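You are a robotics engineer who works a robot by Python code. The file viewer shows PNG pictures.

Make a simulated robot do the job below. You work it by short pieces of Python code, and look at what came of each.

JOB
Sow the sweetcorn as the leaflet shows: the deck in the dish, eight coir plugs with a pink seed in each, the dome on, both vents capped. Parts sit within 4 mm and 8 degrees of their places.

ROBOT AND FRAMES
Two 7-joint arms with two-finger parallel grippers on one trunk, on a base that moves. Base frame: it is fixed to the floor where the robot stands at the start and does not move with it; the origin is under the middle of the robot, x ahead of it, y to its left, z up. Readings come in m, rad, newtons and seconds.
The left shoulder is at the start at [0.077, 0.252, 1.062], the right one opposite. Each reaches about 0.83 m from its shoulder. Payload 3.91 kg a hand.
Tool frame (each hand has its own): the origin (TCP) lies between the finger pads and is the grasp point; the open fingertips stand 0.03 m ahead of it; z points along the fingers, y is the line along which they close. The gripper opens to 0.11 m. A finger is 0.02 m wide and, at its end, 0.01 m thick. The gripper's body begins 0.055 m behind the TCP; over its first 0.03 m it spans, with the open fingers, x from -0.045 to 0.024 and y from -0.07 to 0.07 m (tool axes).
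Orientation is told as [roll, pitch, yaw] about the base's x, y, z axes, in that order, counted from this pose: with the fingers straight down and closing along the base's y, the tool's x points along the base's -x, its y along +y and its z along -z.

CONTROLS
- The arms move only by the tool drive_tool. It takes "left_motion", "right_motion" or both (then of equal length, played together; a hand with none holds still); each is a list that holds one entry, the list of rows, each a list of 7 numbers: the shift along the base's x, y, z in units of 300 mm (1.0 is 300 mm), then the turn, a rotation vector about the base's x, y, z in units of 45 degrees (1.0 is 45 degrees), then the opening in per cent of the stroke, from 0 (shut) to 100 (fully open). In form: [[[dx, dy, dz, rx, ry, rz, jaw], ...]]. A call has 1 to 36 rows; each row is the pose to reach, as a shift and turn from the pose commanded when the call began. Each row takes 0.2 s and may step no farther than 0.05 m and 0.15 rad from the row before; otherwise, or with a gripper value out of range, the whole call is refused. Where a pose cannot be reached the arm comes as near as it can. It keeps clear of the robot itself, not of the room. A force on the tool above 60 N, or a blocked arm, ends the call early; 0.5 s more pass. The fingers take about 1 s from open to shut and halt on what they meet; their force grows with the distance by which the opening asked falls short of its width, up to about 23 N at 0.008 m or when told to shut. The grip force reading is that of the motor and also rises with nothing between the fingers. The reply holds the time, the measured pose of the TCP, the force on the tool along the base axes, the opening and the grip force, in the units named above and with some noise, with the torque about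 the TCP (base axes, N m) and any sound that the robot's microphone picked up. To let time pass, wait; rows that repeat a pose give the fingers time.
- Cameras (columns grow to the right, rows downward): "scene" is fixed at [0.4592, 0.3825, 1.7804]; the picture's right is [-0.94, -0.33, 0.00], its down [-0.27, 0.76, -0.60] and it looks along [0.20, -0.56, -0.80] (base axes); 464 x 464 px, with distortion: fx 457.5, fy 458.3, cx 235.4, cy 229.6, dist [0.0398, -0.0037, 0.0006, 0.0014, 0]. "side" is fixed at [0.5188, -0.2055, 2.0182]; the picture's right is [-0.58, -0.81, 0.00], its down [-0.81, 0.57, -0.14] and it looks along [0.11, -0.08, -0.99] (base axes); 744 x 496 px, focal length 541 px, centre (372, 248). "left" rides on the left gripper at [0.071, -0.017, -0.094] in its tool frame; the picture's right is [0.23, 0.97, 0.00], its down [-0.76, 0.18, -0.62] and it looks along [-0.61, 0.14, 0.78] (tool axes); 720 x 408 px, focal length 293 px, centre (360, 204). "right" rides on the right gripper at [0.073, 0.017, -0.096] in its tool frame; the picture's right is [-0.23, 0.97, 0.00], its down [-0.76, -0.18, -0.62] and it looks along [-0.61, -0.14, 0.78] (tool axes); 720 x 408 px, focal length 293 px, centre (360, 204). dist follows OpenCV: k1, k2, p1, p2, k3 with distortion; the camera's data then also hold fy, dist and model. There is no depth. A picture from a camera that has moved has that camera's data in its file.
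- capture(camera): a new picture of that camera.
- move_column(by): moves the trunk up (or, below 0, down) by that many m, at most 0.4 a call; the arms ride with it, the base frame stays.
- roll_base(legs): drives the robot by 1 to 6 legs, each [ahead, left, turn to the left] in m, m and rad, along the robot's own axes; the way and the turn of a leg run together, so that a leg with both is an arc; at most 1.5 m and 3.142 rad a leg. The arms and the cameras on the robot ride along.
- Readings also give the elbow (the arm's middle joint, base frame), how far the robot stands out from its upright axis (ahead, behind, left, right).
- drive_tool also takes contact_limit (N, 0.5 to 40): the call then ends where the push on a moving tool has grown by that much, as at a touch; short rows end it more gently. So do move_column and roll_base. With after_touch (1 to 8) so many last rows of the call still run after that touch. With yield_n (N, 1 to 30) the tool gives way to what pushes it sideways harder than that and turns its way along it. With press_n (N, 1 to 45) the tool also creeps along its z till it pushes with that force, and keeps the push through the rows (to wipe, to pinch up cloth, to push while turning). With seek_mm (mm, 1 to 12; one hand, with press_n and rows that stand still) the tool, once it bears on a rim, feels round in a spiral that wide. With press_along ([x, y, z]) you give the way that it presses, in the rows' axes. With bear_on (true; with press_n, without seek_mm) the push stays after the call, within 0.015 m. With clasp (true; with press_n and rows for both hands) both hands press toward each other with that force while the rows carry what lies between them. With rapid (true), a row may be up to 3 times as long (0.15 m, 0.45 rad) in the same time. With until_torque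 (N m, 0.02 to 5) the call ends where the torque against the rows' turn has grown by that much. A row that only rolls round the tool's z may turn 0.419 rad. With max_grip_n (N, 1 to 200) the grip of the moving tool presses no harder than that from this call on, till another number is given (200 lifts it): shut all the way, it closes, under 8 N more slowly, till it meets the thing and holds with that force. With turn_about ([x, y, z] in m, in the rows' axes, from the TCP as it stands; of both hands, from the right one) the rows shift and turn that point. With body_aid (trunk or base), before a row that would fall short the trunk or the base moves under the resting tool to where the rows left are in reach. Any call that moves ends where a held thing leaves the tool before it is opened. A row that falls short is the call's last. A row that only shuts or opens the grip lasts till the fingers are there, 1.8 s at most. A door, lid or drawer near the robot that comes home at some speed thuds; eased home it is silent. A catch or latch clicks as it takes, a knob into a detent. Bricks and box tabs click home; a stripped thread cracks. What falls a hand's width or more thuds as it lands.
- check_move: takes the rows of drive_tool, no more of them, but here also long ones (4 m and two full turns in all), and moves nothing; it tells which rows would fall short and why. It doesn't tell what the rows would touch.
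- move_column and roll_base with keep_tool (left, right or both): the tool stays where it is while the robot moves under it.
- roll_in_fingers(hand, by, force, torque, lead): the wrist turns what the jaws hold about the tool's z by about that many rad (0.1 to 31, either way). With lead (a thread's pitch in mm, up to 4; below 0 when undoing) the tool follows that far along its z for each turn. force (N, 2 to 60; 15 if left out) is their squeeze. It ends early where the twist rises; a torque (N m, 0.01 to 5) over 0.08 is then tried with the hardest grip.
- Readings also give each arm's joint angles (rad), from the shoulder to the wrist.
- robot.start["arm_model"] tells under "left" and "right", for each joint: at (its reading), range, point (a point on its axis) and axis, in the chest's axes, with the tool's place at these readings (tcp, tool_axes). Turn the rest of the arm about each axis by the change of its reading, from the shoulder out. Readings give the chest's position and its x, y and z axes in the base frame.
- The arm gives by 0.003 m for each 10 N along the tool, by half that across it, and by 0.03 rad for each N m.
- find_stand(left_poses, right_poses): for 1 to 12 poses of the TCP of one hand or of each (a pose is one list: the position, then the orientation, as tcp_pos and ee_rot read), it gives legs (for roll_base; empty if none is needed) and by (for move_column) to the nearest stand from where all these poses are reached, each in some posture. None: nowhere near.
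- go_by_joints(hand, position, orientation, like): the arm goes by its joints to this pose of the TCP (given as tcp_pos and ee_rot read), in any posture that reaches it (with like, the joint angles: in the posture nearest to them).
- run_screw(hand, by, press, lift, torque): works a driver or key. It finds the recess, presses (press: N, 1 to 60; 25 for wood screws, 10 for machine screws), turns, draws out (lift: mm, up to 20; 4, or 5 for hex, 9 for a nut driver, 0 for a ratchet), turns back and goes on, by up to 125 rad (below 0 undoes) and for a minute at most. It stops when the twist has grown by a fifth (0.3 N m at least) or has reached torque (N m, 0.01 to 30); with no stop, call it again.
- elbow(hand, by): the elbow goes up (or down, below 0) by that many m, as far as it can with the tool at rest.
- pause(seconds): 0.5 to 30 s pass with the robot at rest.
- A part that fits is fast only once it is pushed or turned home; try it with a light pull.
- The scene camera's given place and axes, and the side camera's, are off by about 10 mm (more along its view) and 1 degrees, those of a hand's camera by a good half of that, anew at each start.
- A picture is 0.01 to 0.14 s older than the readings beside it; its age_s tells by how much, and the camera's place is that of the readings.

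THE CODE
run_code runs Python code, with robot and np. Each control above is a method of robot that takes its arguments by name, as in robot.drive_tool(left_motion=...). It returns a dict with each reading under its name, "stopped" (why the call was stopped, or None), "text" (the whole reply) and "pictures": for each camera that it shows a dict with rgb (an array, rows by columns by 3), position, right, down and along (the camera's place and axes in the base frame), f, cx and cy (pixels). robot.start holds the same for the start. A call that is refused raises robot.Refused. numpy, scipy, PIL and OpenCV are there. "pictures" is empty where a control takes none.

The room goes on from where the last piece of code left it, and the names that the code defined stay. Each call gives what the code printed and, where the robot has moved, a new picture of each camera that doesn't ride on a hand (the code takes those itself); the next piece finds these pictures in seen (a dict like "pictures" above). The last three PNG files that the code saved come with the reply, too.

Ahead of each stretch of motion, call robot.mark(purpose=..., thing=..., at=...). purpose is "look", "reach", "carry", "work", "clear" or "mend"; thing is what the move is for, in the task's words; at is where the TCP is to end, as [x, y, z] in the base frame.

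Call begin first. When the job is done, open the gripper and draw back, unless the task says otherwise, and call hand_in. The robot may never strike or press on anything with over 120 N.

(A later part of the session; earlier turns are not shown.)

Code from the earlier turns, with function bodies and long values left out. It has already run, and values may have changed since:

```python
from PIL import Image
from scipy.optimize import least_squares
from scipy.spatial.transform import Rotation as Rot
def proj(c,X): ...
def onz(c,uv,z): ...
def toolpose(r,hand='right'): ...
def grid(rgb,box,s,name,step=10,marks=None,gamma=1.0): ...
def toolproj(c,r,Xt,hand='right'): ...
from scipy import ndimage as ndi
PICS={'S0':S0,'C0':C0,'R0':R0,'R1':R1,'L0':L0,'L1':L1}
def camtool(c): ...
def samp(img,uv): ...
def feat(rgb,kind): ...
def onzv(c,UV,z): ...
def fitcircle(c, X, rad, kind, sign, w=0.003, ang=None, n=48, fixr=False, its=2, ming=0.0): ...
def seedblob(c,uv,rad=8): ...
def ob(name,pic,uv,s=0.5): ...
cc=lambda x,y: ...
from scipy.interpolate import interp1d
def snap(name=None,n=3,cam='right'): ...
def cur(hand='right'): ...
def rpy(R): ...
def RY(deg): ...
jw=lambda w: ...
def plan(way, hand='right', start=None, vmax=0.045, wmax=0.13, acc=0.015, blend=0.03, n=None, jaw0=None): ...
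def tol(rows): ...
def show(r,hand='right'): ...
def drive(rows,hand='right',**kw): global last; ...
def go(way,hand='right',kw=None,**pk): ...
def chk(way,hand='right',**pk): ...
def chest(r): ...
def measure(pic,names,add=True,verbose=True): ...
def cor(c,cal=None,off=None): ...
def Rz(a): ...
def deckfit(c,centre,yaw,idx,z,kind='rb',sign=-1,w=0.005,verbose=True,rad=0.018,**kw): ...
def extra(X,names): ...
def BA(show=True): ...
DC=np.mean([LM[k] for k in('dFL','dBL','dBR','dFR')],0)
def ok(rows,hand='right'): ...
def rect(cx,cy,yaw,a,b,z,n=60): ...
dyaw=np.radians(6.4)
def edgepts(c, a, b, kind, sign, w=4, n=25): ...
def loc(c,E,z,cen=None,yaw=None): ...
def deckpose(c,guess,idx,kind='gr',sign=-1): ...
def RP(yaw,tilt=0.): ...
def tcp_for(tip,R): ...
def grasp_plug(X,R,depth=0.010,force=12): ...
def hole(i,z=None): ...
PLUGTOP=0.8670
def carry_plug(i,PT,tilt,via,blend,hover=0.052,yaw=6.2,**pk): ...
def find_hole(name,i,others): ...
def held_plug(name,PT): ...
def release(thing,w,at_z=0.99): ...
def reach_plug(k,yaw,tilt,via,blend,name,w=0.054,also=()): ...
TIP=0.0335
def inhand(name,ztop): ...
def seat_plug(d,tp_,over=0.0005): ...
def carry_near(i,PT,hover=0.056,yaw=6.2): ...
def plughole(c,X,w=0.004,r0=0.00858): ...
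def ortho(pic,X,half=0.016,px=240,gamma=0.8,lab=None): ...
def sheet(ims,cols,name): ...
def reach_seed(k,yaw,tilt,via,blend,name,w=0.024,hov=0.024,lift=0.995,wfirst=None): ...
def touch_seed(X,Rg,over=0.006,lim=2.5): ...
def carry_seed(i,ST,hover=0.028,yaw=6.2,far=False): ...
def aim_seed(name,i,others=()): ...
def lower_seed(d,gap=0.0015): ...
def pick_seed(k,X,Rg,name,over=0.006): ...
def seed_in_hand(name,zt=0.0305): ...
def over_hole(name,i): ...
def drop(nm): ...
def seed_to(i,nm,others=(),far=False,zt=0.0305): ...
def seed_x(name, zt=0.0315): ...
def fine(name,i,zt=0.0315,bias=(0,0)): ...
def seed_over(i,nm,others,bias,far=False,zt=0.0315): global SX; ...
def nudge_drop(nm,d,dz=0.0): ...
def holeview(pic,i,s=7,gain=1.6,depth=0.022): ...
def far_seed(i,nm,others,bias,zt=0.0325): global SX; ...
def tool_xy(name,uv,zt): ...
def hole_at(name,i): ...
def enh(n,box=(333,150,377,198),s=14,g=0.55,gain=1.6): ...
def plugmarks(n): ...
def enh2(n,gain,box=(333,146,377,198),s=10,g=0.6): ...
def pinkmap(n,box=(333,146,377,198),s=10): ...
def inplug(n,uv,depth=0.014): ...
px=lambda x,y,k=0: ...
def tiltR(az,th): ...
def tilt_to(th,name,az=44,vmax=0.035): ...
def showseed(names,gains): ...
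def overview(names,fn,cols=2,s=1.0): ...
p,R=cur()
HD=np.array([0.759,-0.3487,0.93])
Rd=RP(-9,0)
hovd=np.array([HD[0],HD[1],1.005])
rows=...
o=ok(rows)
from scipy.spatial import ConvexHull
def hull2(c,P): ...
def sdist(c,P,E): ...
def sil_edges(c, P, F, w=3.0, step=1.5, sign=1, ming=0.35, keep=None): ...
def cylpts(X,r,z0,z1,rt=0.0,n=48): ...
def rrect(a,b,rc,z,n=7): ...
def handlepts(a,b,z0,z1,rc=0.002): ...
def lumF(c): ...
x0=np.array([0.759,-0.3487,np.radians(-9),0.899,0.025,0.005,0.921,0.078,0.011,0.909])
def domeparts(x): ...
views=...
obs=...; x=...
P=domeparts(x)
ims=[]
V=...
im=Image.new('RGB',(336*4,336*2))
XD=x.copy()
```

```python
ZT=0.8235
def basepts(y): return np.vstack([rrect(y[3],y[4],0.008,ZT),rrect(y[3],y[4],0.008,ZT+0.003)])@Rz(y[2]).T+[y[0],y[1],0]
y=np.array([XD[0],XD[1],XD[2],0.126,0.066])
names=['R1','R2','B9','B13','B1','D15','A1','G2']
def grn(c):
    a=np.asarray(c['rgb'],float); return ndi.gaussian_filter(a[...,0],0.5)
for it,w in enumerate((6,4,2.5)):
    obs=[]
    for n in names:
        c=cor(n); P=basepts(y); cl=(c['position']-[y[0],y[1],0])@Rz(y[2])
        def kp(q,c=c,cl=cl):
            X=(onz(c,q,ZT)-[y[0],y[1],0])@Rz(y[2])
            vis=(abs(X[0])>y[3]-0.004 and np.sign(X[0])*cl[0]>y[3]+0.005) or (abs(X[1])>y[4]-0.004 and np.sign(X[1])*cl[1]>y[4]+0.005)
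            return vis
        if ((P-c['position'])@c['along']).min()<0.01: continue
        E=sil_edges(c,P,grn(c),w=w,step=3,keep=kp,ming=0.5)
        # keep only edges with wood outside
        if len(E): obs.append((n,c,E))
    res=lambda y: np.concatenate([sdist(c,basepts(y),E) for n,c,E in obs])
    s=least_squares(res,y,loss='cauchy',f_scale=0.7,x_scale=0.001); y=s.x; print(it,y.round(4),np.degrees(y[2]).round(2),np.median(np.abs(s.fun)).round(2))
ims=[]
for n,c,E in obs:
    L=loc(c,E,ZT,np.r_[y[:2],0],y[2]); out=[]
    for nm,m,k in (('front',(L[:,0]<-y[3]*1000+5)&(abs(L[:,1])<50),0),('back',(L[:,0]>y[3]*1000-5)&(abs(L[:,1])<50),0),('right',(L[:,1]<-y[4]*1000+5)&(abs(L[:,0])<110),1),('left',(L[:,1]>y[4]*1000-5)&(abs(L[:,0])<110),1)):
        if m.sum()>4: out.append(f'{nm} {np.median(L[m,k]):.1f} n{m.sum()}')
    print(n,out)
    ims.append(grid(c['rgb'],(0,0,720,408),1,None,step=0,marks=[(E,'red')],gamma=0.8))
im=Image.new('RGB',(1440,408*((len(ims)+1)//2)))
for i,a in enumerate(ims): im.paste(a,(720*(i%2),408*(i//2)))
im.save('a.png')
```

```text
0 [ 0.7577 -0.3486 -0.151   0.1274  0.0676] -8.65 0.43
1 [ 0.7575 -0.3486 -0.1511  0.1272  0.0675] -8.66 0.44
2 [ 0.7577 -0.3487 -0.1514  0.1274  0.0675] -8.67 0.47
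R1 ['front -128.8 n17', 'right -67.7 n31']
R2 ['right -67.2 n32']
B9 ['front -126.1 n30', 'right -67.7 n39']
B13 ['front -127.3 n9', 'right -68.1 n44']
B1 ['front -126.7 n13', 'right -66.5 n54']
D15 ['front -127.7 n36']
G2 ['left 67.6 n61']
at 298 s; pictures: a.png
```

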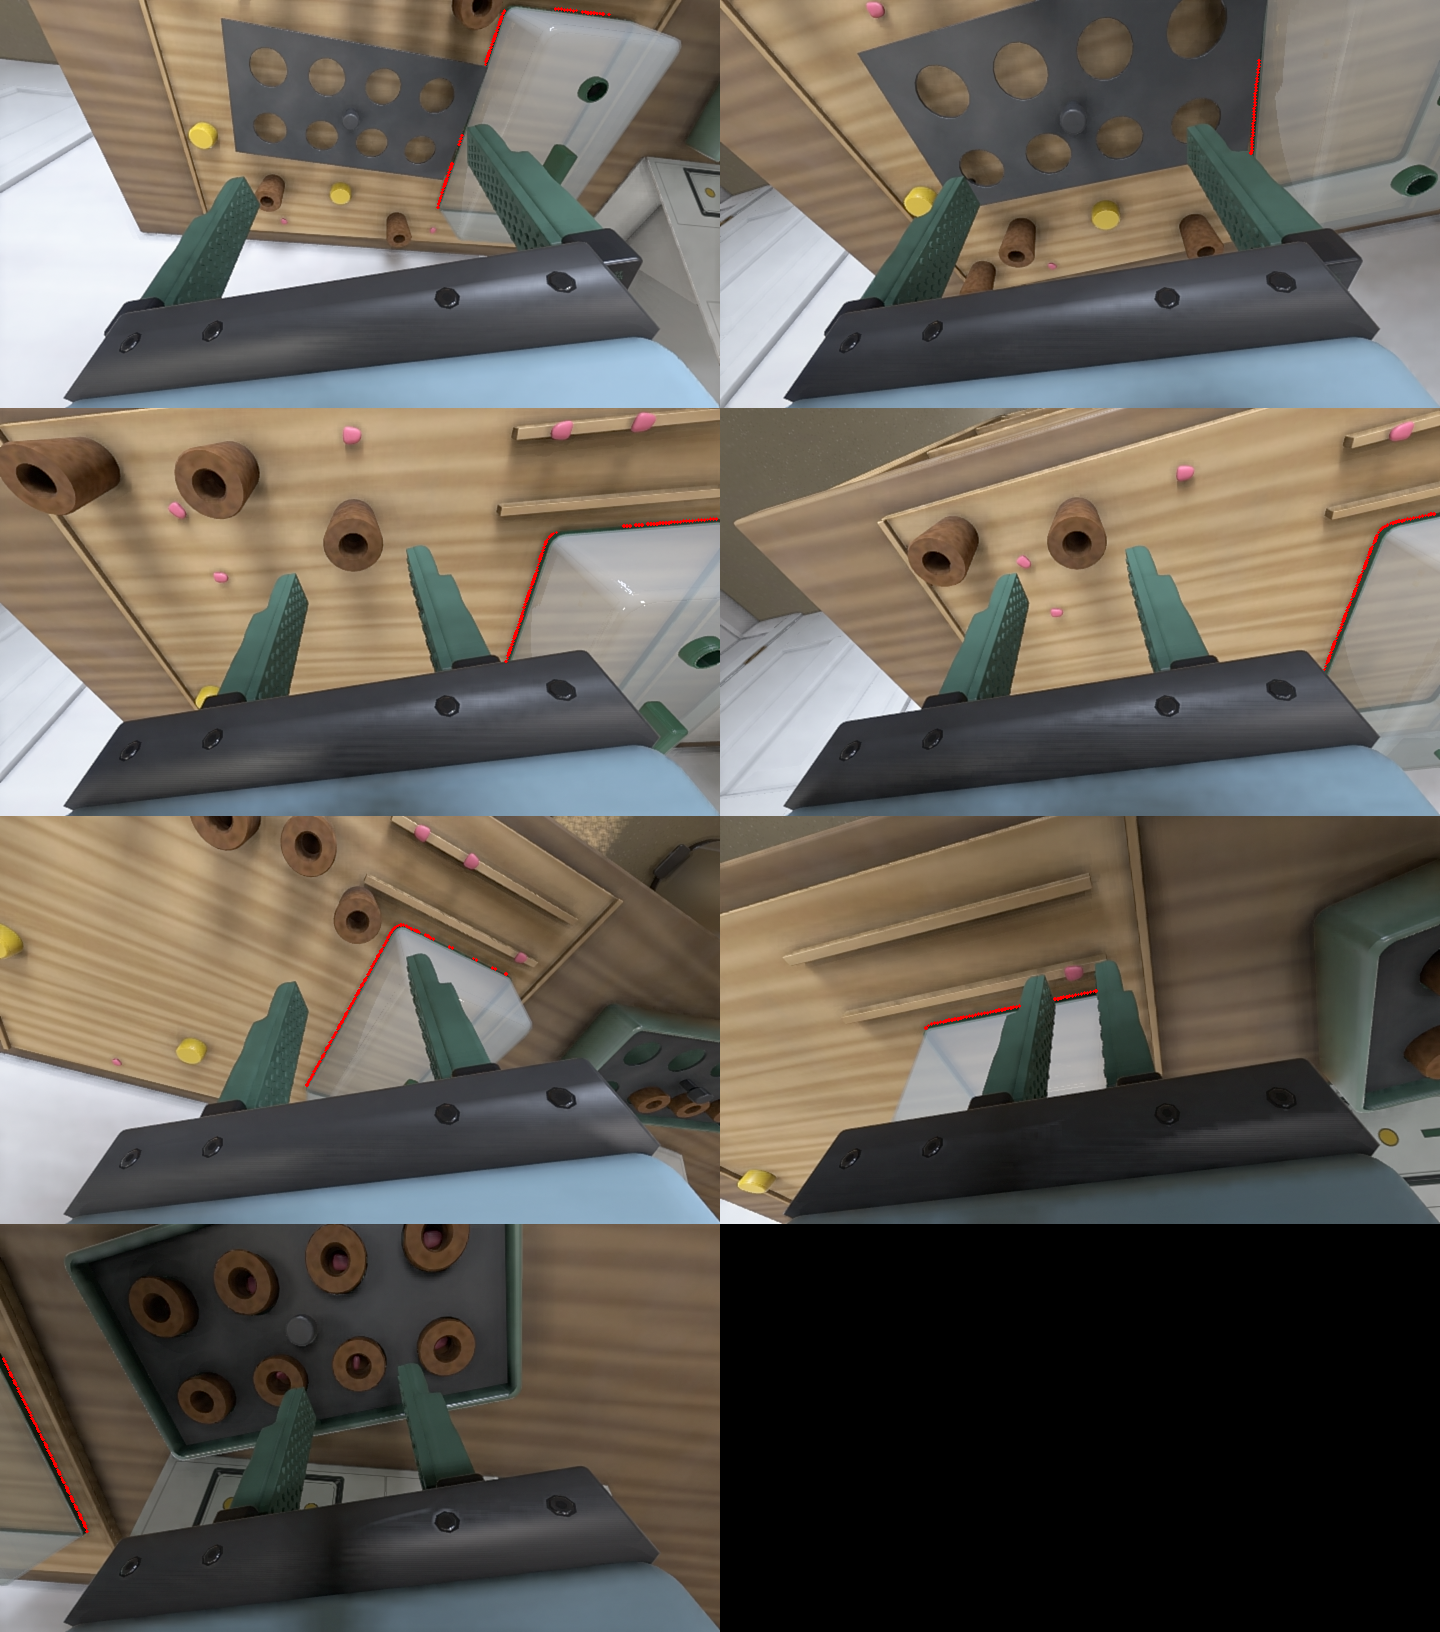

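```python
def fitdome(n,x,parts=('h','v1'),ws=(5,3,2),keep=None,free=(0,1,2)):
    c=cor(n); F=lumF(c); x=x.copy(); free=list(free)
    for w in ws:
        P=domeparts(x); obs=[(k,sil_edges(c,P[k],F,w=w,keep=keep)) for k in parts]
        def res(u):
            z=x.copy(); z[free]=u; P=domeparts(z); return np.concatenate([sdist(c,P[k],E) for k,E in obs if len(E)])
        s=least_squares(res,x[free],loss='cauchy',f_scale=0.5,x_scale=0.001); x[free]=s.x
    print(n,'dome',x[:2].round(4),np.degrees(x[2]).round(2),'mad',np.median(np.abs(s.fun)).round(2)); return x,obs
xh,_=fitdome('H1',XD); xh2,_=fitdome('H1',XD,parts=('h',))
p,R=cur(); Rd=RP(-8.7,0); gp=np.array([xh[0],xh[1],0.9035+TIP])
for yaw in (96.3,-83.7):
    Rq=RP(yaw,0); Rm=RP((yaw-8.7)/2,0)
    way=[(gp,Rd,0),(gp+[0,0,0.075],Rd,0),(np.array([0.70,-0.19,gp[2]+0.085]),Rm,0),(np.array([0.70,0.0,gp[2]+0.07]),Rq,0),(np.array([0.70,0.0,gp[2]+0.029]),Rq,0)]
    rows=plan(way,vmax=0.04,blend=0.03); print(yaw,len(rows),ok(rows))
```

```text
H1 dome [ 0.7578 -0.3486] -8.71 mad 0.19
H1 dome [ 0.758  -0.3487] -8.55 mad 0.16
96.3 20 (True, 'every row is in reach')
-83.7 16 (True, 'every row is in reach')
at 298 s; pictures: scene, side
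```

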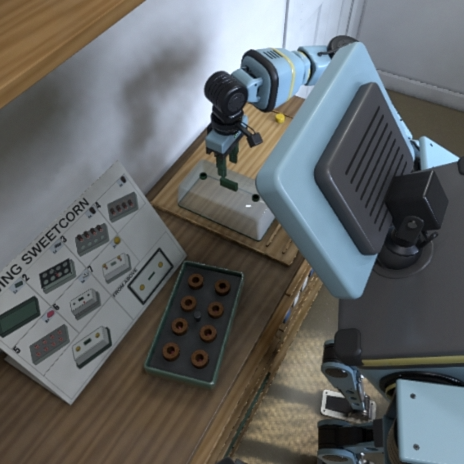

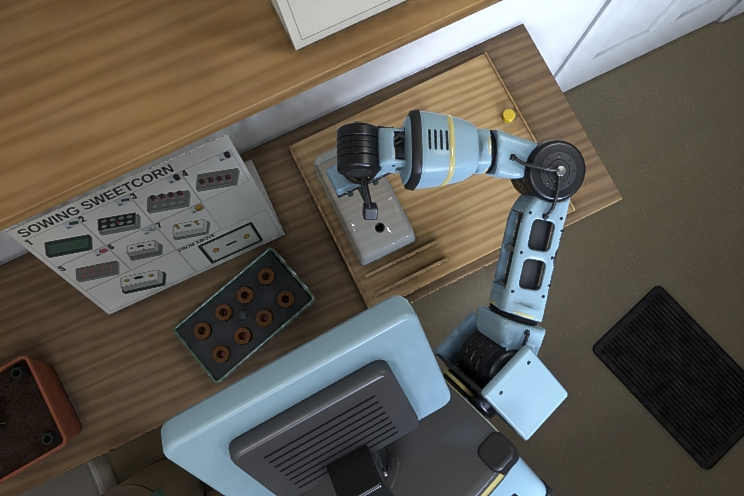

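```python
gp=np.array([0.7579,-0.3486,0.9035+TIP])
rows=plan([(gp,Rd,jw(0.032))],vmax=0.016,acc=0.006)
robot.mark(purpose='reach',thing='dome',at=[float(a) for a in gp])
r=drive(rows,contact_limit=4)
snap('H2',n=6); p,R=camtool('H2')
xh,obs=fitdome('H2',xh,parts=('h','v1'))
print('handle in tool',(R.T@(np.r_[xh[:2],xh[6]]-p)*1000).round(1),'yaw diff',np.degrees(xh[2]).round(2),rpy(R) if callable(rpy) else '')
grid(PICS['H2']['rgb'],(0,0,720,408),2,'a.png',step=0,marks=[(E,'red') for k,E in obs],gamma=0.8)
```

```text
t=301.6 stop=None cam-tcp=[ 0.757  -0.3491  0.9381] rpy=[-0.25 -0.14 -8.43] read=[0.7569, -0.3487, 0.938] F=[0.5, 0.5, 0.5] M=[-0.03, 0.02, 0.0] w=0.0322 g=0.1 q=[2.52, 1.093, -1.89, 1.943, 1.747, -1.543, 1.147] el=[0.567, -0.5916, 1.1322] chest=[0.2865, -0.0973, 1.0834]
   >> right joints allow a turn about the tool's z of: [1.92, -4.014]
H2 dome [ 0.7577 -0.3497] -8.62 mad 0.26
handle in tool [-0.8 -0.4 13.9] yaw diff -8.62 [-0.0043 -0.0025 -0.1472]
at 302 s; pictures: scene, side, a.png
```

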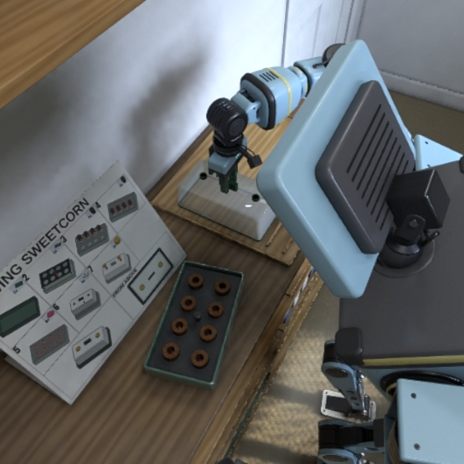

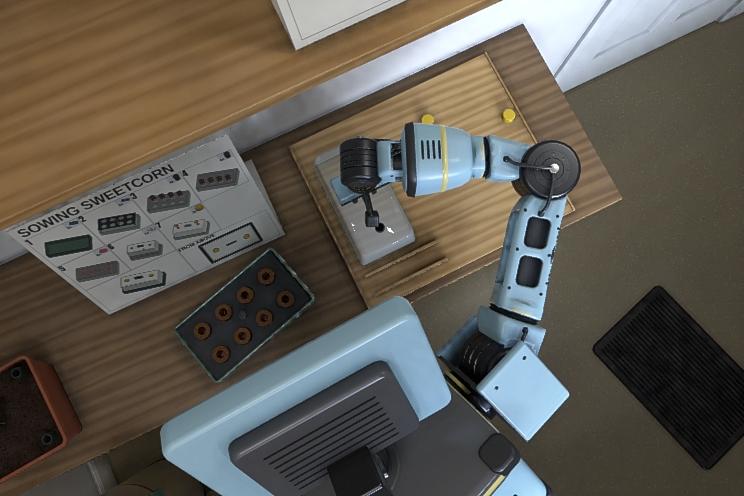

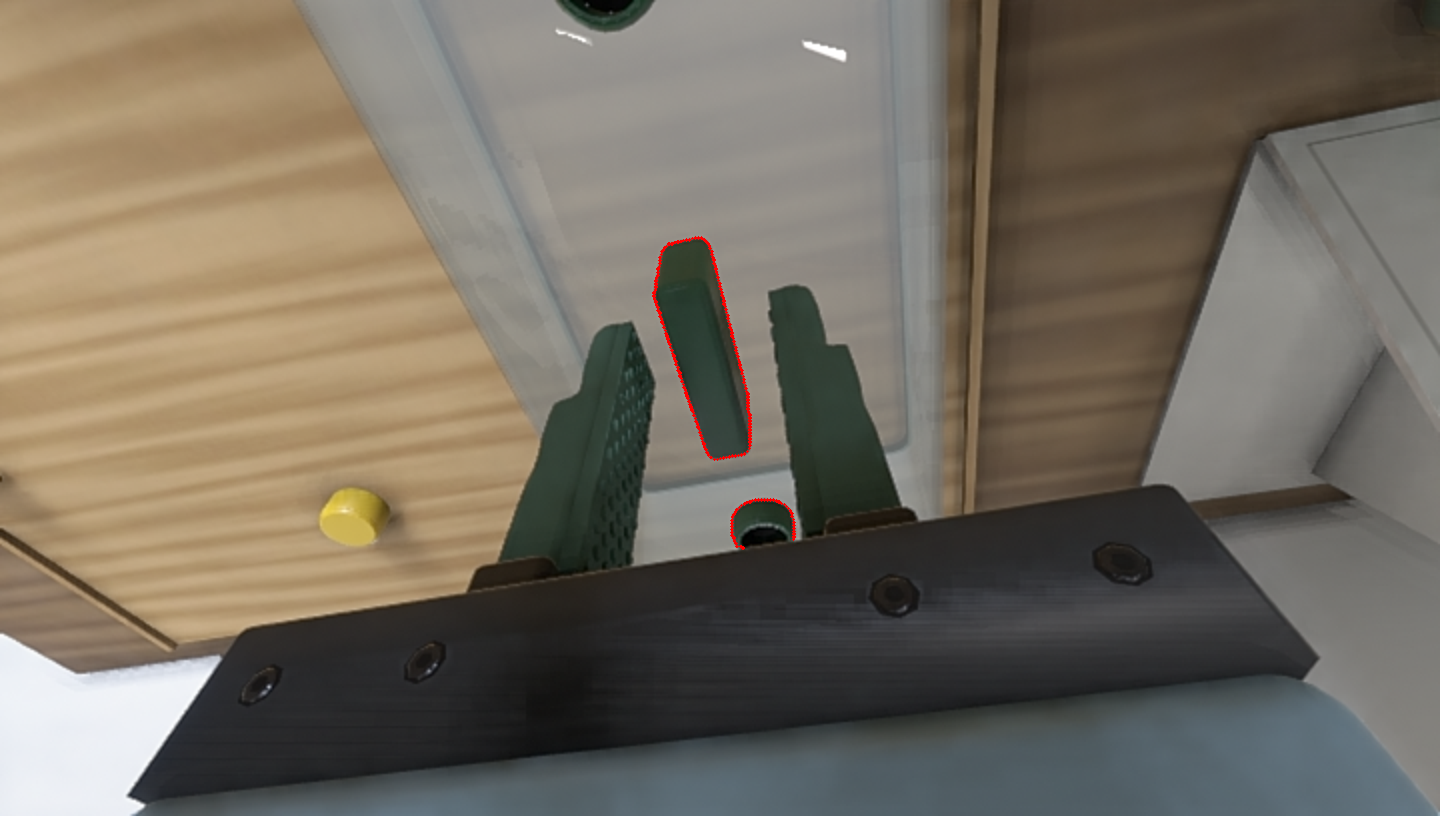

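```python
r=drive([[0,0,0,0,0,0,0]],max_grip_n=22)
snap('H3',n=6); pD,RD=camtool('H3')
notfing=lambda q: (q[1]<152 or 200<q[1]<232 or 245<q[1]<266)
xg,obs=fitdome('H3',xh,parts=('h','v1','v2'),keep=notfing,ws=(3,2))
print('handle in tool',(RD.T@(np.r_[xg[:2],xg[6]]-pD)*1000).round(1),np.degrees(rpy(RD)).round(2))
grid(PICS['H3']['rgb'],(0,0,720,408),2,'a.png',step=0,marks=[(E,'red') for k,E in obs if len(E)],gamma=0.8)
# dome outline in tool frame
OUT=(np.vstack([rrect(0.128,0.0675,0.008,ZT),rrect(0.128,0.0675,0.008,0.899)])@Rz(xg[2]).T+[xg[0],xg[1],0]-pD)@RD
def dense(P,n=12): return np.vstack([np.linspace(P[i],P[(i+1)%len(P)],n) for i in range(len(P))])
OUTd=dense(OUT)
Rq=Rz(dyaw-np.pi/2-xg[2])@RD; cen=Rq@RD.T@(np.r_[xg[:2],ZT]-pD)
hovD=np.r_[DC[:2],0.8855]-cen
Rm=Rz((dyaw-np.pi/2-xg[2])*0.62)@RD
way=[(pD+[0,0,0.03],RD,0),(pD+[-0.008,0.0,0.078],RD,0),(np.array([0.70,-0.2,pD[2]+0.085]),Rm,0),(hovD+[0,-0.02,0.015],Rq,0),(hovD,Rq,0)]
rows=plan(way,vmax=0.035,wmax=0.11,acc=0.008,blend=0.035); print(len(rows),ok(rows),hovD)
LA=np.array([0.80,-0.16,0.82]); LB=np.array([0.95,-0.19,1.07]); nL=np.cross(V if np.ndim(V)==1 and len(V)==3 else np.array([0.1736,0.9848,0]),LB-LA); nL/=np.linalg.norm(nL); nL*=-np.sign(nL[0])
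for r_ in rows:
    pp=pD+np.array(r_[:3])*0.3; RR=Rot.from_rotvec(np.array(r_[3:6])*np.pi/4).as_matrix()@RD; Q=OUTd@RR.T+pp
    t=np.clip((Q-LA)@(LB-LA)/((LB-LA)@(LB-LA)),0,1); de=np.linalg.norm(Q-(LA+t[:,None]*(LB-LA)),axis=1).min()
    m=(Q-LA)@np.array([0.1736,0.9848,0])>0; dp=((Q[m]-LA)@nL).min() if m.any() else 9
    print(pp.round(3),'bottom',Q[:,2].min().round(3),'edge',de.round(3),'plane',round(dp,3),'minx',Q[:,0].min().round(3))
```

```text
t=302.2 stop=None cam-tcp=[ 0.757  -0.3491  0.9381] rpy=[-0.23 -0.14 -8.44] read=[0.757, -0.3487, 0.938] F=[0.6, 0.6, -0.6] M=[0.02, -0.02, 0.02] w=0.0114 g=22.7 q=[2.522, 1.093, -1.89, 1.943, 1.747, -1.543, 1.147] el=[0.567, -0.5916, 1.1322] chest=[0.2866, -0.0973, 1.0834]
   >> right joints allow a turn about the tool's z of: [1.92, -4.014]
H3 dome [ 0.7573 -0.3495] -8.86 mad 0.27
handle in tool [-0.3 -0.2 13.9] [-0.23 -0.14 -8.44]
19 (True, 'every row is in reach') [0.7006 0.0013 1.0001]
[ 0.757 -0.349  0.946] bottom 0.831 edge 0.124 plane 9 minx 0.622
[ 0.756 -0.349  0.962] bottom 0.847 edge 0.124 plane 9 minx 0.621
[ 0.754 -0.349  0.985] bottom 0.871 edge 0.123 plane 9 minx 0.619
[ 0.747 -0.341  1.013] bottom 0.898 edge 0.121 plane 9 minx 0.61
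[ 0.74  -0.321  1.017] bottom 0.903 edge 0.11 plane 9 minx 0.6
[ 0.733 -0.301  1.018] bottom 0.904 edge 0.099 plane 9 minx 0.592
[ 0.727 -0.281  1.019] bottom 0.905 edge 0.09 plane 9 minx 0.585
[ 0.72  -0.261  1.02 ] bottom 0.906 edge 0.081 plane 9 minx 0.58
[ 0.714 -0.242  1.021] bottom 0.907 edge 0.075 plane 0.13 minx 0.577
[ 0.707 -0.222  1.022] bottom 0.907 edge 0.071 plane 0.115 minx 0.575
[ 0.702 -0.198  1.022] bottom 0.908 edge 0.066 plane 0.089 minx 0.576
[ 0.7   -0.165  1.021] bottom 0.907 edge 0.057 plane 0.078 minx 0.581
[ 0.7  -0.13  1.02] bottom 0.905 edge 0.05 plane 0.059 minx 0.589
[ 0.7   -0.096  1.018] bottom 0.904 edge 0.046 plane 0.055 minx 0.598
[ 0.7   -0.062  1.017] bottom 0.902 edge 0.048 plane 0.055 minx 0.607
[ 0.701 -0.033  1.014] bottom 0.9 edge 0.057 plane 0.056 minx 0.615
[ 0.701 -0.014  1.009] bottom 0.894 edge 0.065 plane 0.059 minx 0.619
[ 0.701 -0.003  1.003] bottom 0.888 edge 0.069 plane 0.058 minx 0.62
[0.701 0.001 1.   ] bottom 0.885 edge 0.07 plane 0.057 minx 0.62
at 302 s; pictures: scene, side, a.png
```

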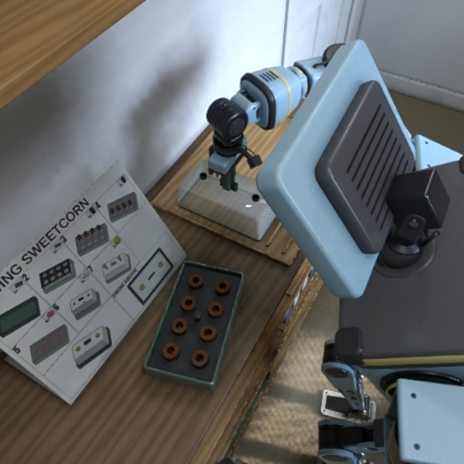

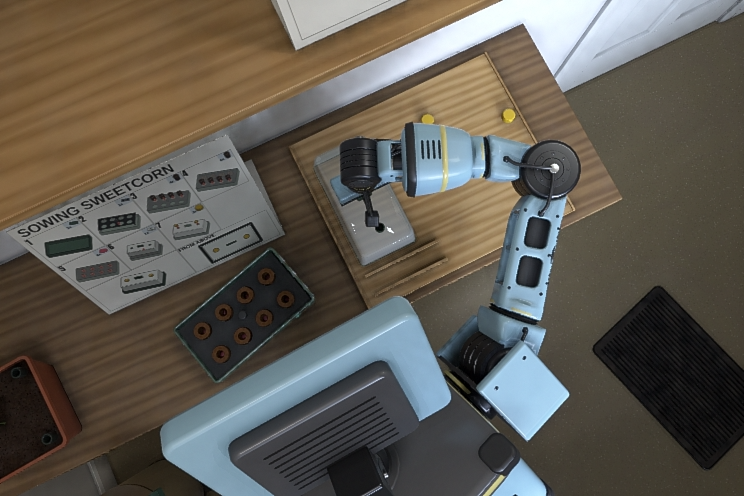

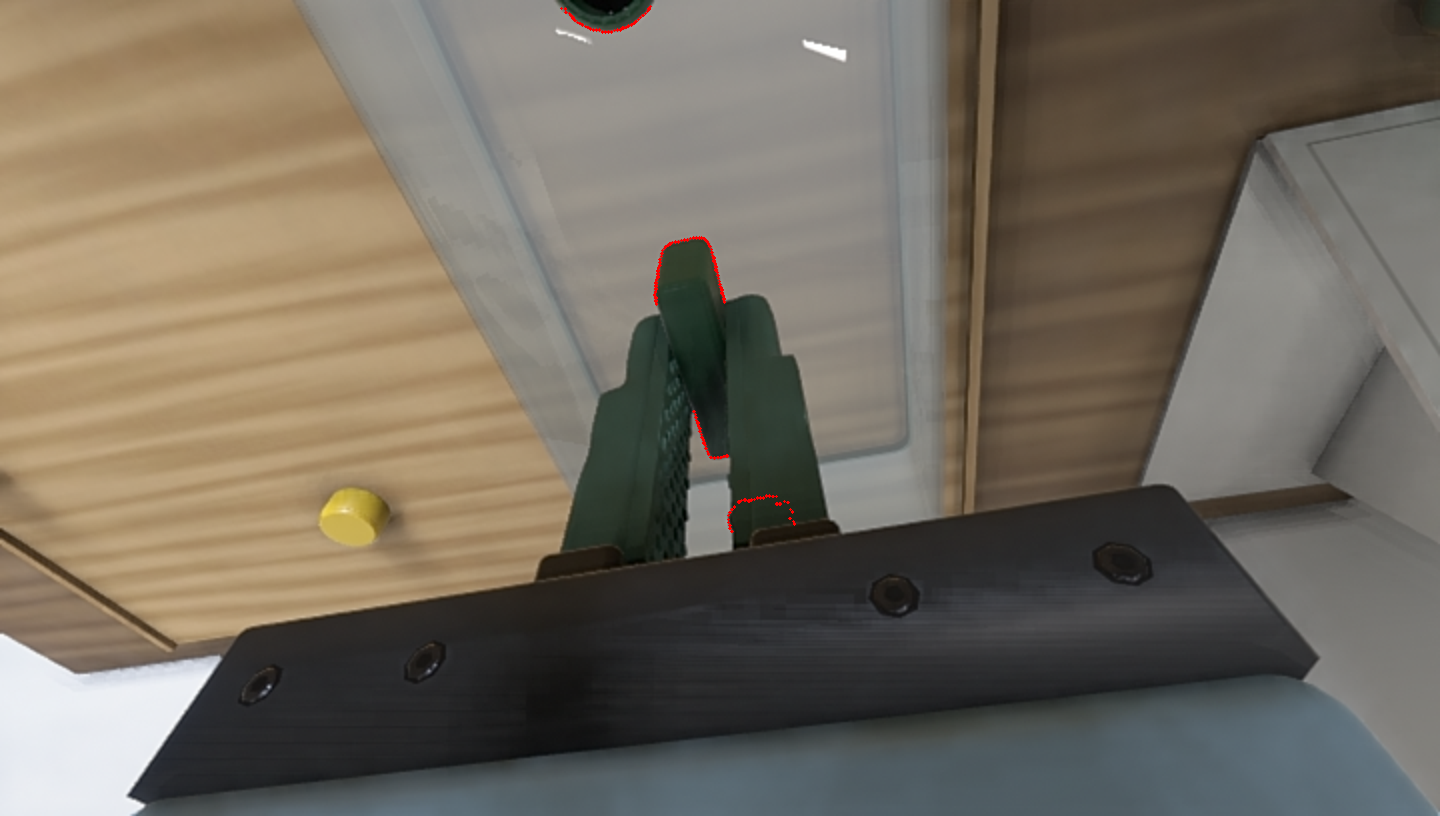

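```python
xg[2]=np.radians(-8.68)
Rq=Rz(dyaw-np.pi/2-xg[2])@RD; cen=Rq@RD.T@(np.r_[xg[:2],ZT]-pD)
hovD=np.r_[DC[:2],0.879]-cen
way=[(pD+[0,0,0.03],RD,0),(pD+[-0.008,0.0,0.078],RD,0),(np.array([0.70,-0.2,pD[2]+0.085]),Rm,0),(hovD+[0,-0.012,0.022],Rq,0),(hovD,Rq,0)]
rows=plan(way,vmax=0.035,wmax=0.11,acc=0.007,blend=0.035); o=ok(rows); print(len(rows),o); assert o[0]
robot.mark(purpose='carry',thing='dome',at=[float(a) for a in hovD])
r=drive(rows)
snap('H4',n=8); snap('S6',n=6,cam='side'); snap('C6',n=6,cam='scene')
grid(PICS['H4']['rgb'],(0,0,720,408),2,'a.png',step=0,gamma=0.8)
```

```text
20 (True, 'every row is in reach')
t=306.7 stop=None cam-tcp=[0.7007 0.0007 0.9925] rpy=[ -0.08   0.09 -83.17] read=[0.7012, 0.001, 0.9934] F=[-0.7, -0.5, -1.8] M=[0.0, -0.04, 0.0] w=0.0114 g=23.3 q=[2.618, 0.119, -1.852, 1.524, 2.08, -1.403, 2.923] el=[0.6451, -0.2986, 1.2247] chest=[0.2879, -0.0975, 1.0806]
   >> right joints allow a turn about the tool's z of: [0.349, -5.934]
at 307 s; pictures: scene, side, a.png
```

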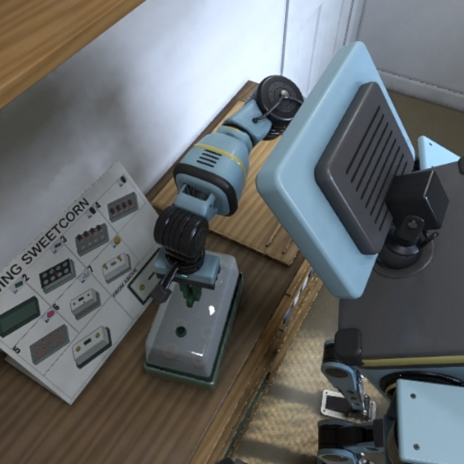

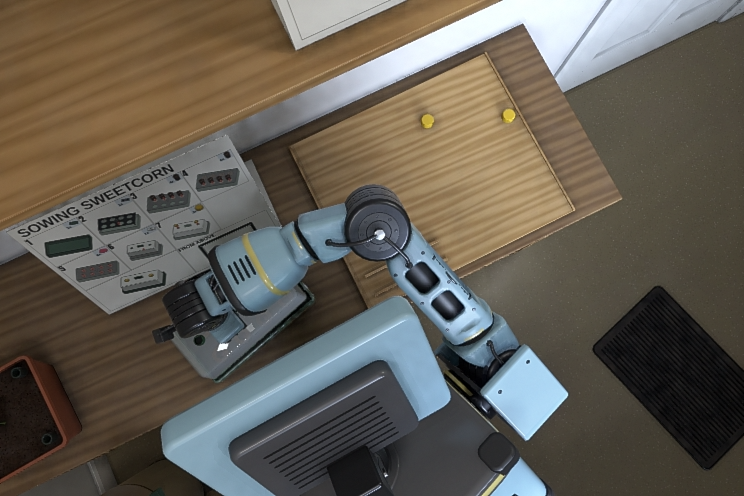

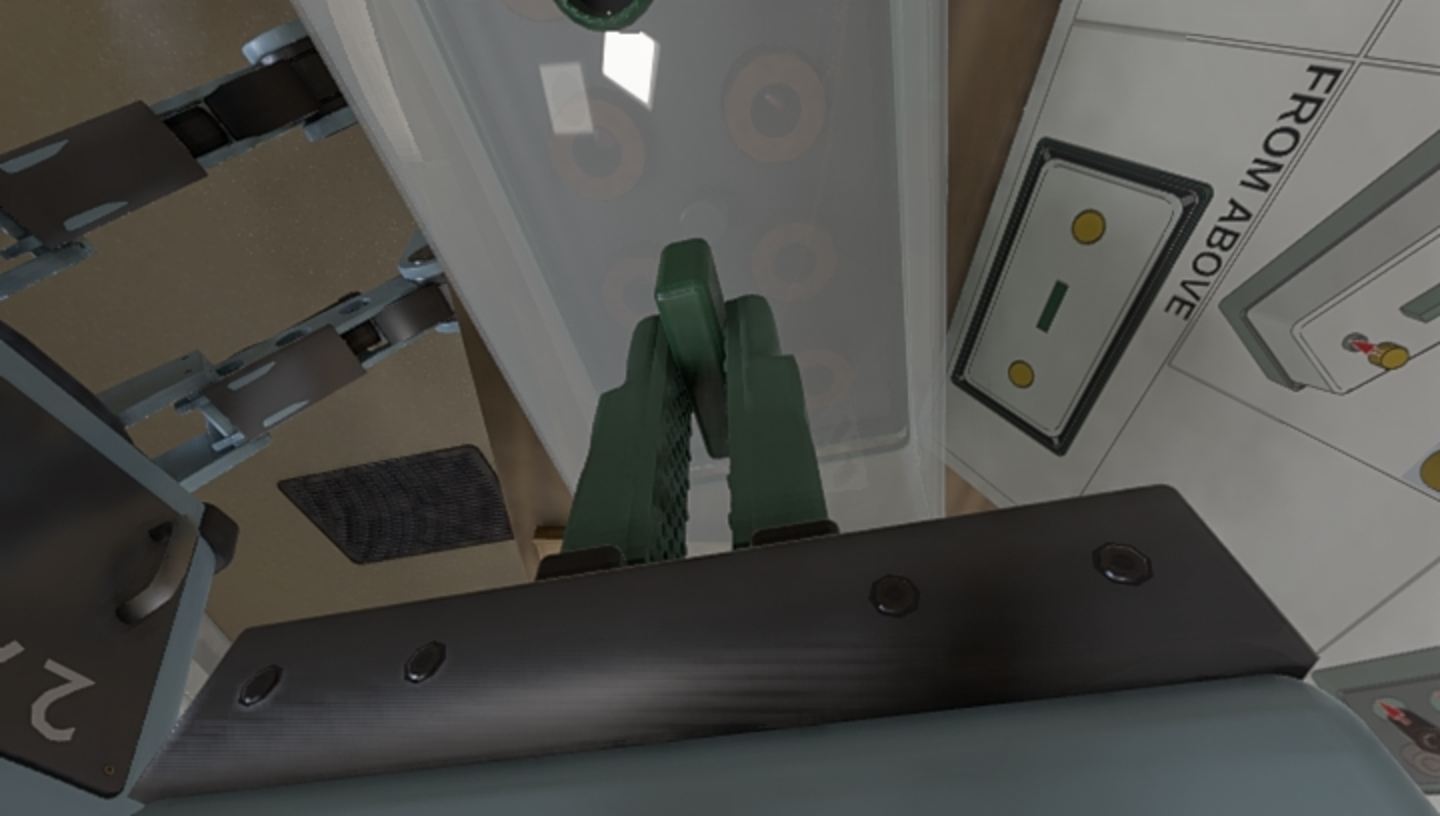

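```python
snap('H4',n=20); snap('L4',n=8,cam='left')
c=cor('H4'); p,R=camtool('H4')
BASE=(np.vstack([rrect(0.128,0.0675,0.008,ZT)])@Rz(xg[2]).T+[xg[0],xg[1],0]-pD)@RD
Bw=dense(BASE,20)@R.T+p
inner=rect(DC[0],DC[1],dyaw,0.070,0.130,0.8635); outer=rect(DC[0],DC[1],dyaw,0.0745,0.1345,0.8635)
a=np.asarray(c['rgb'],float); lo=ndi.gaussian_filter(a,(25,25,0)); en=np.clip(110+(ndi.gaussian_filter(a,(0.7,0.7,0))-lo)*9,0,255)
mk=[]
for i in (6,2,5,1,4):
    X=hole(i,PLUGTOP); A=np.linspace(0,2*np.pi,24); mk.append((proj(c,X+0.0176*np.c_[np.cos(A),np.sin(A),0*A]),'yellow'))
grid(en,(150,0,500,280),4,'a.png',step=0,marks=mk+[(proj(c,inner),'red'),(proj(c,Bw),'cyan')])
grid(PICS['L4']['rgb'],(0,0,720,408),2,'b.png',step=0,gamma=0.8)
cs=cor('C6'); grid(cs['rgb'],(130,240,260,400),7,'c.png',step=0,gamma=0.8,marks=[(proj(cs,outer),'red'),(proj(cs,Bw),'cyan')])
```

```text
at 307 s; pictures: a.png, b.png, c.png
```

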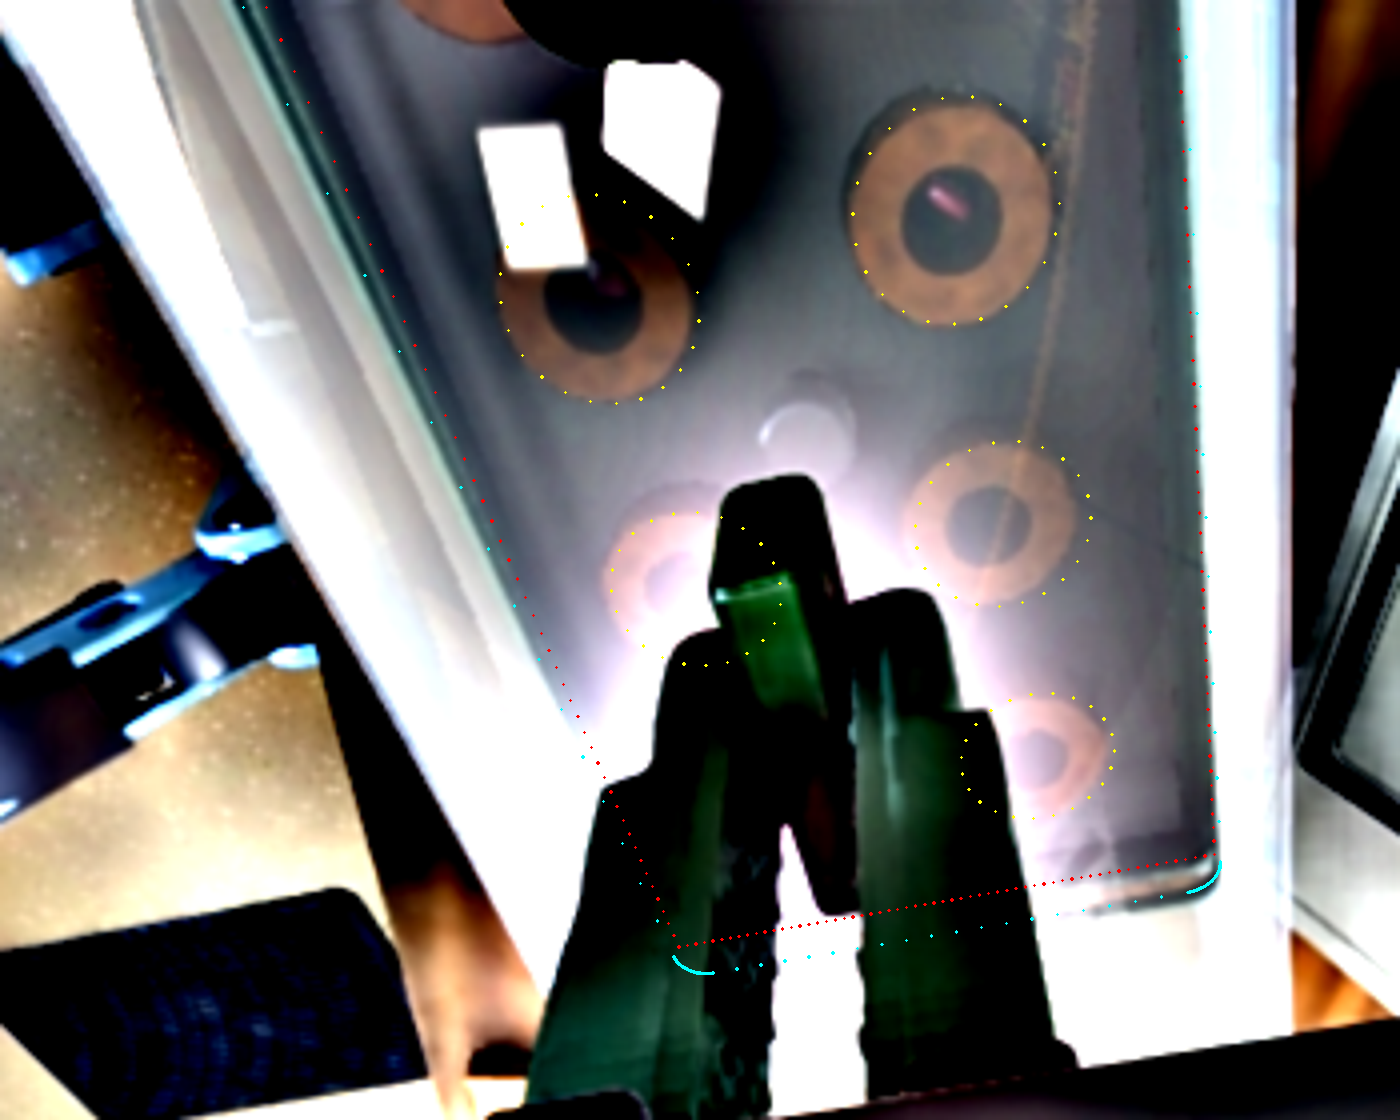

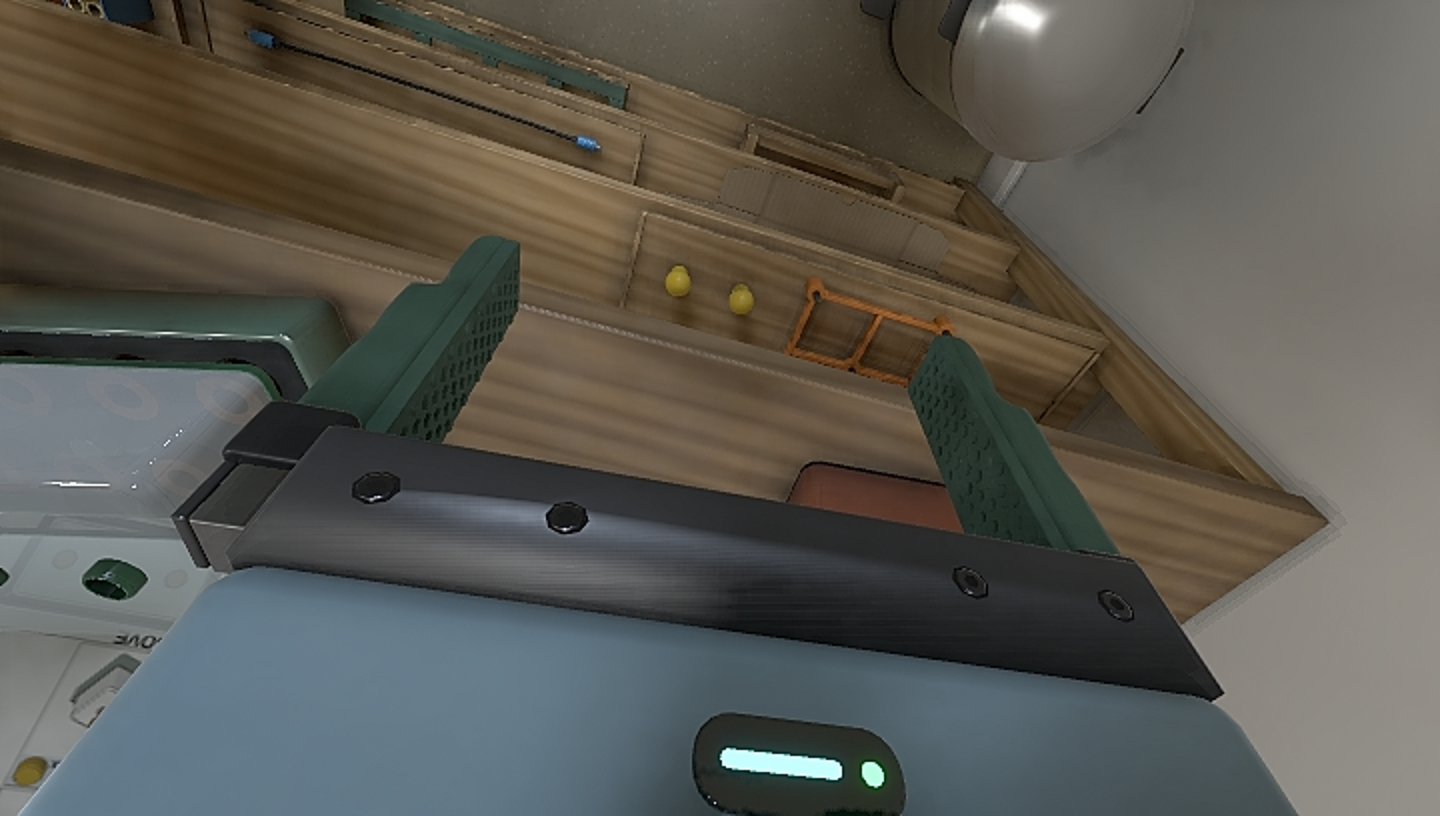

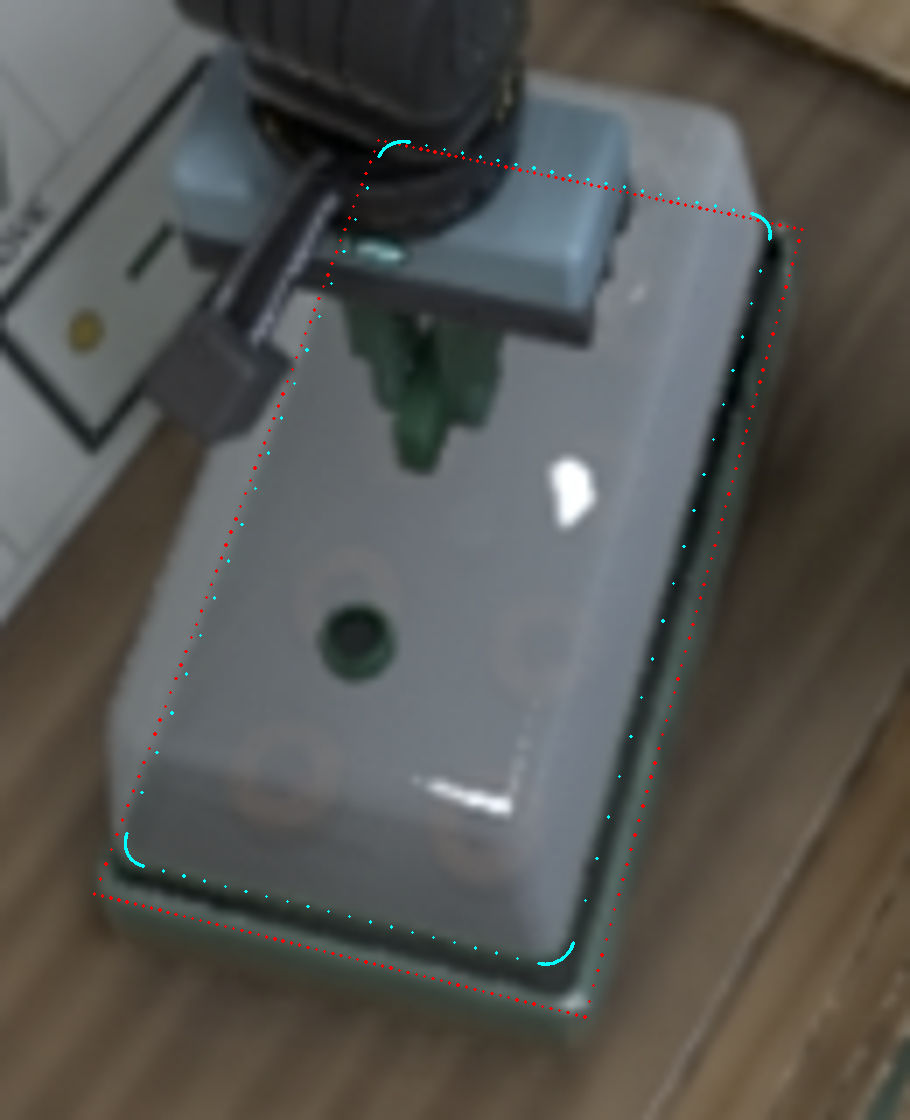

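```python
def plugs_in(n,ids,kind='loglum',w=0.003):
    c=cor(n); out={}
    for i in ids:
        X=hole(i,PLUGTOP); az=np.degrees(np.arctan2(*(X-c['position'])[[1,0]]))
        f=fitcircle(c,X,0.0086,kind,1,w=w,its=3,fixr=True,ming=0.5,ang=(az+60,az+300))
        out[i]=f['X']; print(n,i,(((f['X']-X)@Rz(dyaw))*1000).round(1)[:2],'mad',round(f['mad']*1000,2),f['n'])
    return out
def rim_in(n):
    c=cor(n); F=ndi.gaussian_filter(feat(c['rgb'],'gr'),0.6); out={}
    for nm,k,sg,half,span in (('front',0,-1,0.0745,0.12),('back',0,1,0.0745,0.12),('right',1,-1,0.1345,0.06),('left',1,1,0.1345,0.06)):
        vals=[]
        for s_ in np.linspace(-span,span,40):
            t=half+np.linspace(-0.005,0.005,41); L=np.zeros((41,3)); L[:,k]=sg*t; L[:,1-k]=s_
            P=L@Rz(dyaw).T+[DC[0],DC[1],0.8615]; uv=proj(c,P)
            if uv.min()<2 or uv[:,0].max()>717 or uv[:,1].max()>290: continue
            g=-ndi.gaussian_filter1d(samp(F,uv),2.0,order=1); j=np.argmax(g)
            if 0<j<40 and g[j]>0.6: vals.append((s_,sg*t[j]))
        if len(vals)>6:
            v=np.array(vals); s=least_squares(lambda u:u[0]+u[1]*v[:,0]-v[:,1],[np.median(v[:,1]),0],loss='cauchy',f_scale=0.0003,x_scale=0.001)
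            print(n,nm,round(s.x[0]*1000,1),'slope deg',round(np.degrees(s.x[1]),2),len(v),'span',v[[0,-1],0].round(3))
g2=plugs_in('G2',(1,2,4,5,6,7)); rim_in('G2'); g12=plugs_in('G12',(0,1,2,4,5,6,7)); rim_in('G12'); h4=plugs_in('H4',(2,4,5,6),'rb')
p,R=camtool('H4'); dcen=p+R@RD.T@(np.r_[xg[:2],ZT]-pD); ax_=R@RD.T@Rz(xg[2])@[1,0,0]
print('dome base centre rel dish',((dcen-DC)@Rz(dyaw)*1000).round(1),dcen,'yaw',np.degrees(np.arctan2(ax_[1],ax_[0]))+90,'dish',np.degrees(dyaw),'tilt',np.degrees((R@RD.T)[:2,2]))
```

```text
G2 1 [-1.3  0.9] mad 0.11 45
G2 2 [-0.3  0.2] mad 0.12 48
G2 4 [-0.9 -0.1] mad 0.12 48
G2 5 [-2.3  0.9] mad 0.11 43
G2 6 [-1.5 -0.9] mad 0.1 48
G2 7 [-0.4 -1.3] mad 0.11 47
G2 back 74.8 slope deg 0.32 25 span [-0.095  0.12 ]
G2 right -136.3 slope deg -0.39 40 span [-0.06  0.06]
G2 left 132.6 slope deg -0.46 28 span [-0.023  0.06 ]
G12 0 [-0.3 -1.6] mad 0.05 42
G12 1 [-1.1 -0.4] mad 0.14 41
G12 2 [ 0.2 -0.3] mad 0.1 41
G12 4 [ 0.  -1.7] mad 0.08 48
G12 5 [-1.4 -0.2] mad 0.08 44
G12 6 [ 0.7 -1.3] mad 0.07 48
G12 7 [ 0.6 -1.3] mad 0.12 43
G12 back 76.0 slope deg 0.4 24 span [-0.12  0.12]
G12 right -138.8 slope deg 0.0 28 span [-0.023  0.06 ]
G12 left 133.1 slope deg -0.47 25 span [-0.014  0.06 ]
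H4 2 [-1.   0.3] mad 0.14 48
H4 4 [-1.6 -0.4] mad 0.13 31
H4 5 [-2.8  0.7] mad 0.16 48
H4 6 [-0.9 -0.8] mad 0.11 48
dome base centre rel dish [ 0.3 -0.1 16.6] [0.7006 0.0008 0.878 ] yaw 6.5856740877053 dish 6.4 tilt [-0.1235 -0.2473]
at 307 s; pictures: none, as the robot has not moved
```

```python
p,R=cur()
DCn=DC+Rz(dyaw)@np.array([-0.0003,-0.0013,0]); yn=np.radians(6.1)
Rq=Rz(yn-np.pi/2-xg[2])@RD; cen=Rq@RD.T@(np.r_[xg[:2],ZT]-pD)
a_=np.r_[DCn[:2],0.871]-cen; b_=np.r_[DCn[:2],0.8510]-cen
robot.mark(purpose='carry',thing='dome',at=[float(a) for a in b_])
r=go([(a_,Rq,0),(b_,Rq,0)],vmax=0.003,acc=0.002,blend=0.002,kw=dict(contact_limit=4))
snap('H5',n=12); snap('L5',n=6,cam='left'); snap('C7',n=6,cam='scene')
q,Rn=camtool('H5'); dcen=q+Rn@RD.T@(np.r_[xg[:2],ZT]-pD); print('dome base',dcen)
h5=plugs_in('H5',(2,4,5,6),'rb'); print('rel',((dcen-DC)@Rz(dyaw)*1000).round(1))
grid(PICS['H5']['rgb'],(0,0,720,408),2,'a.png',step=0,gamma=0.8)
grid(PICS['L5']['rgb'],(0,120,200,320),5,'b.png',step=0,gamma=0.7)
grid(PICS['C7']['rgb'],(130,240,260,400),7,'c.png',step=0,gamma=0.8)
```

```text
t=309.1 stop=None cam-tcp=[0.701  0.0002 0.9672] rpy=[ -0.13  -0.15 -83.75] read=[0.701, -0.0004, 0.9689] F=[0.2, -1.2, 2.1] M=[-0.17, 0.05, -0.02] w=0.0114 g=23.1 q=[2.581, 0.117, -1.876, 1.548, 2.042, -1.363, 2.951] el=[0.6511, -0.2993, 1.2078] chest=[0.2878, -0.0974, 1.0806]
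   >> right joints allow a turn about the tool's z of: [0.349, -5.934]
dome base [ 0.7009 -0.0002  0.8527]
H5 2 [-1.4  0.3] mad 0.11 48
H5 4 [-1.8 -0.6] mad 0.18 31
H5 5 [-3.2  0.6] mad 0.19 48
H5 6 [-1.  -0.7] mad 0.08 48
rel [ 0.4 -1.1 -8.7]
at 309 s; pictures: scene, side, a.png, b.png, c.png
```

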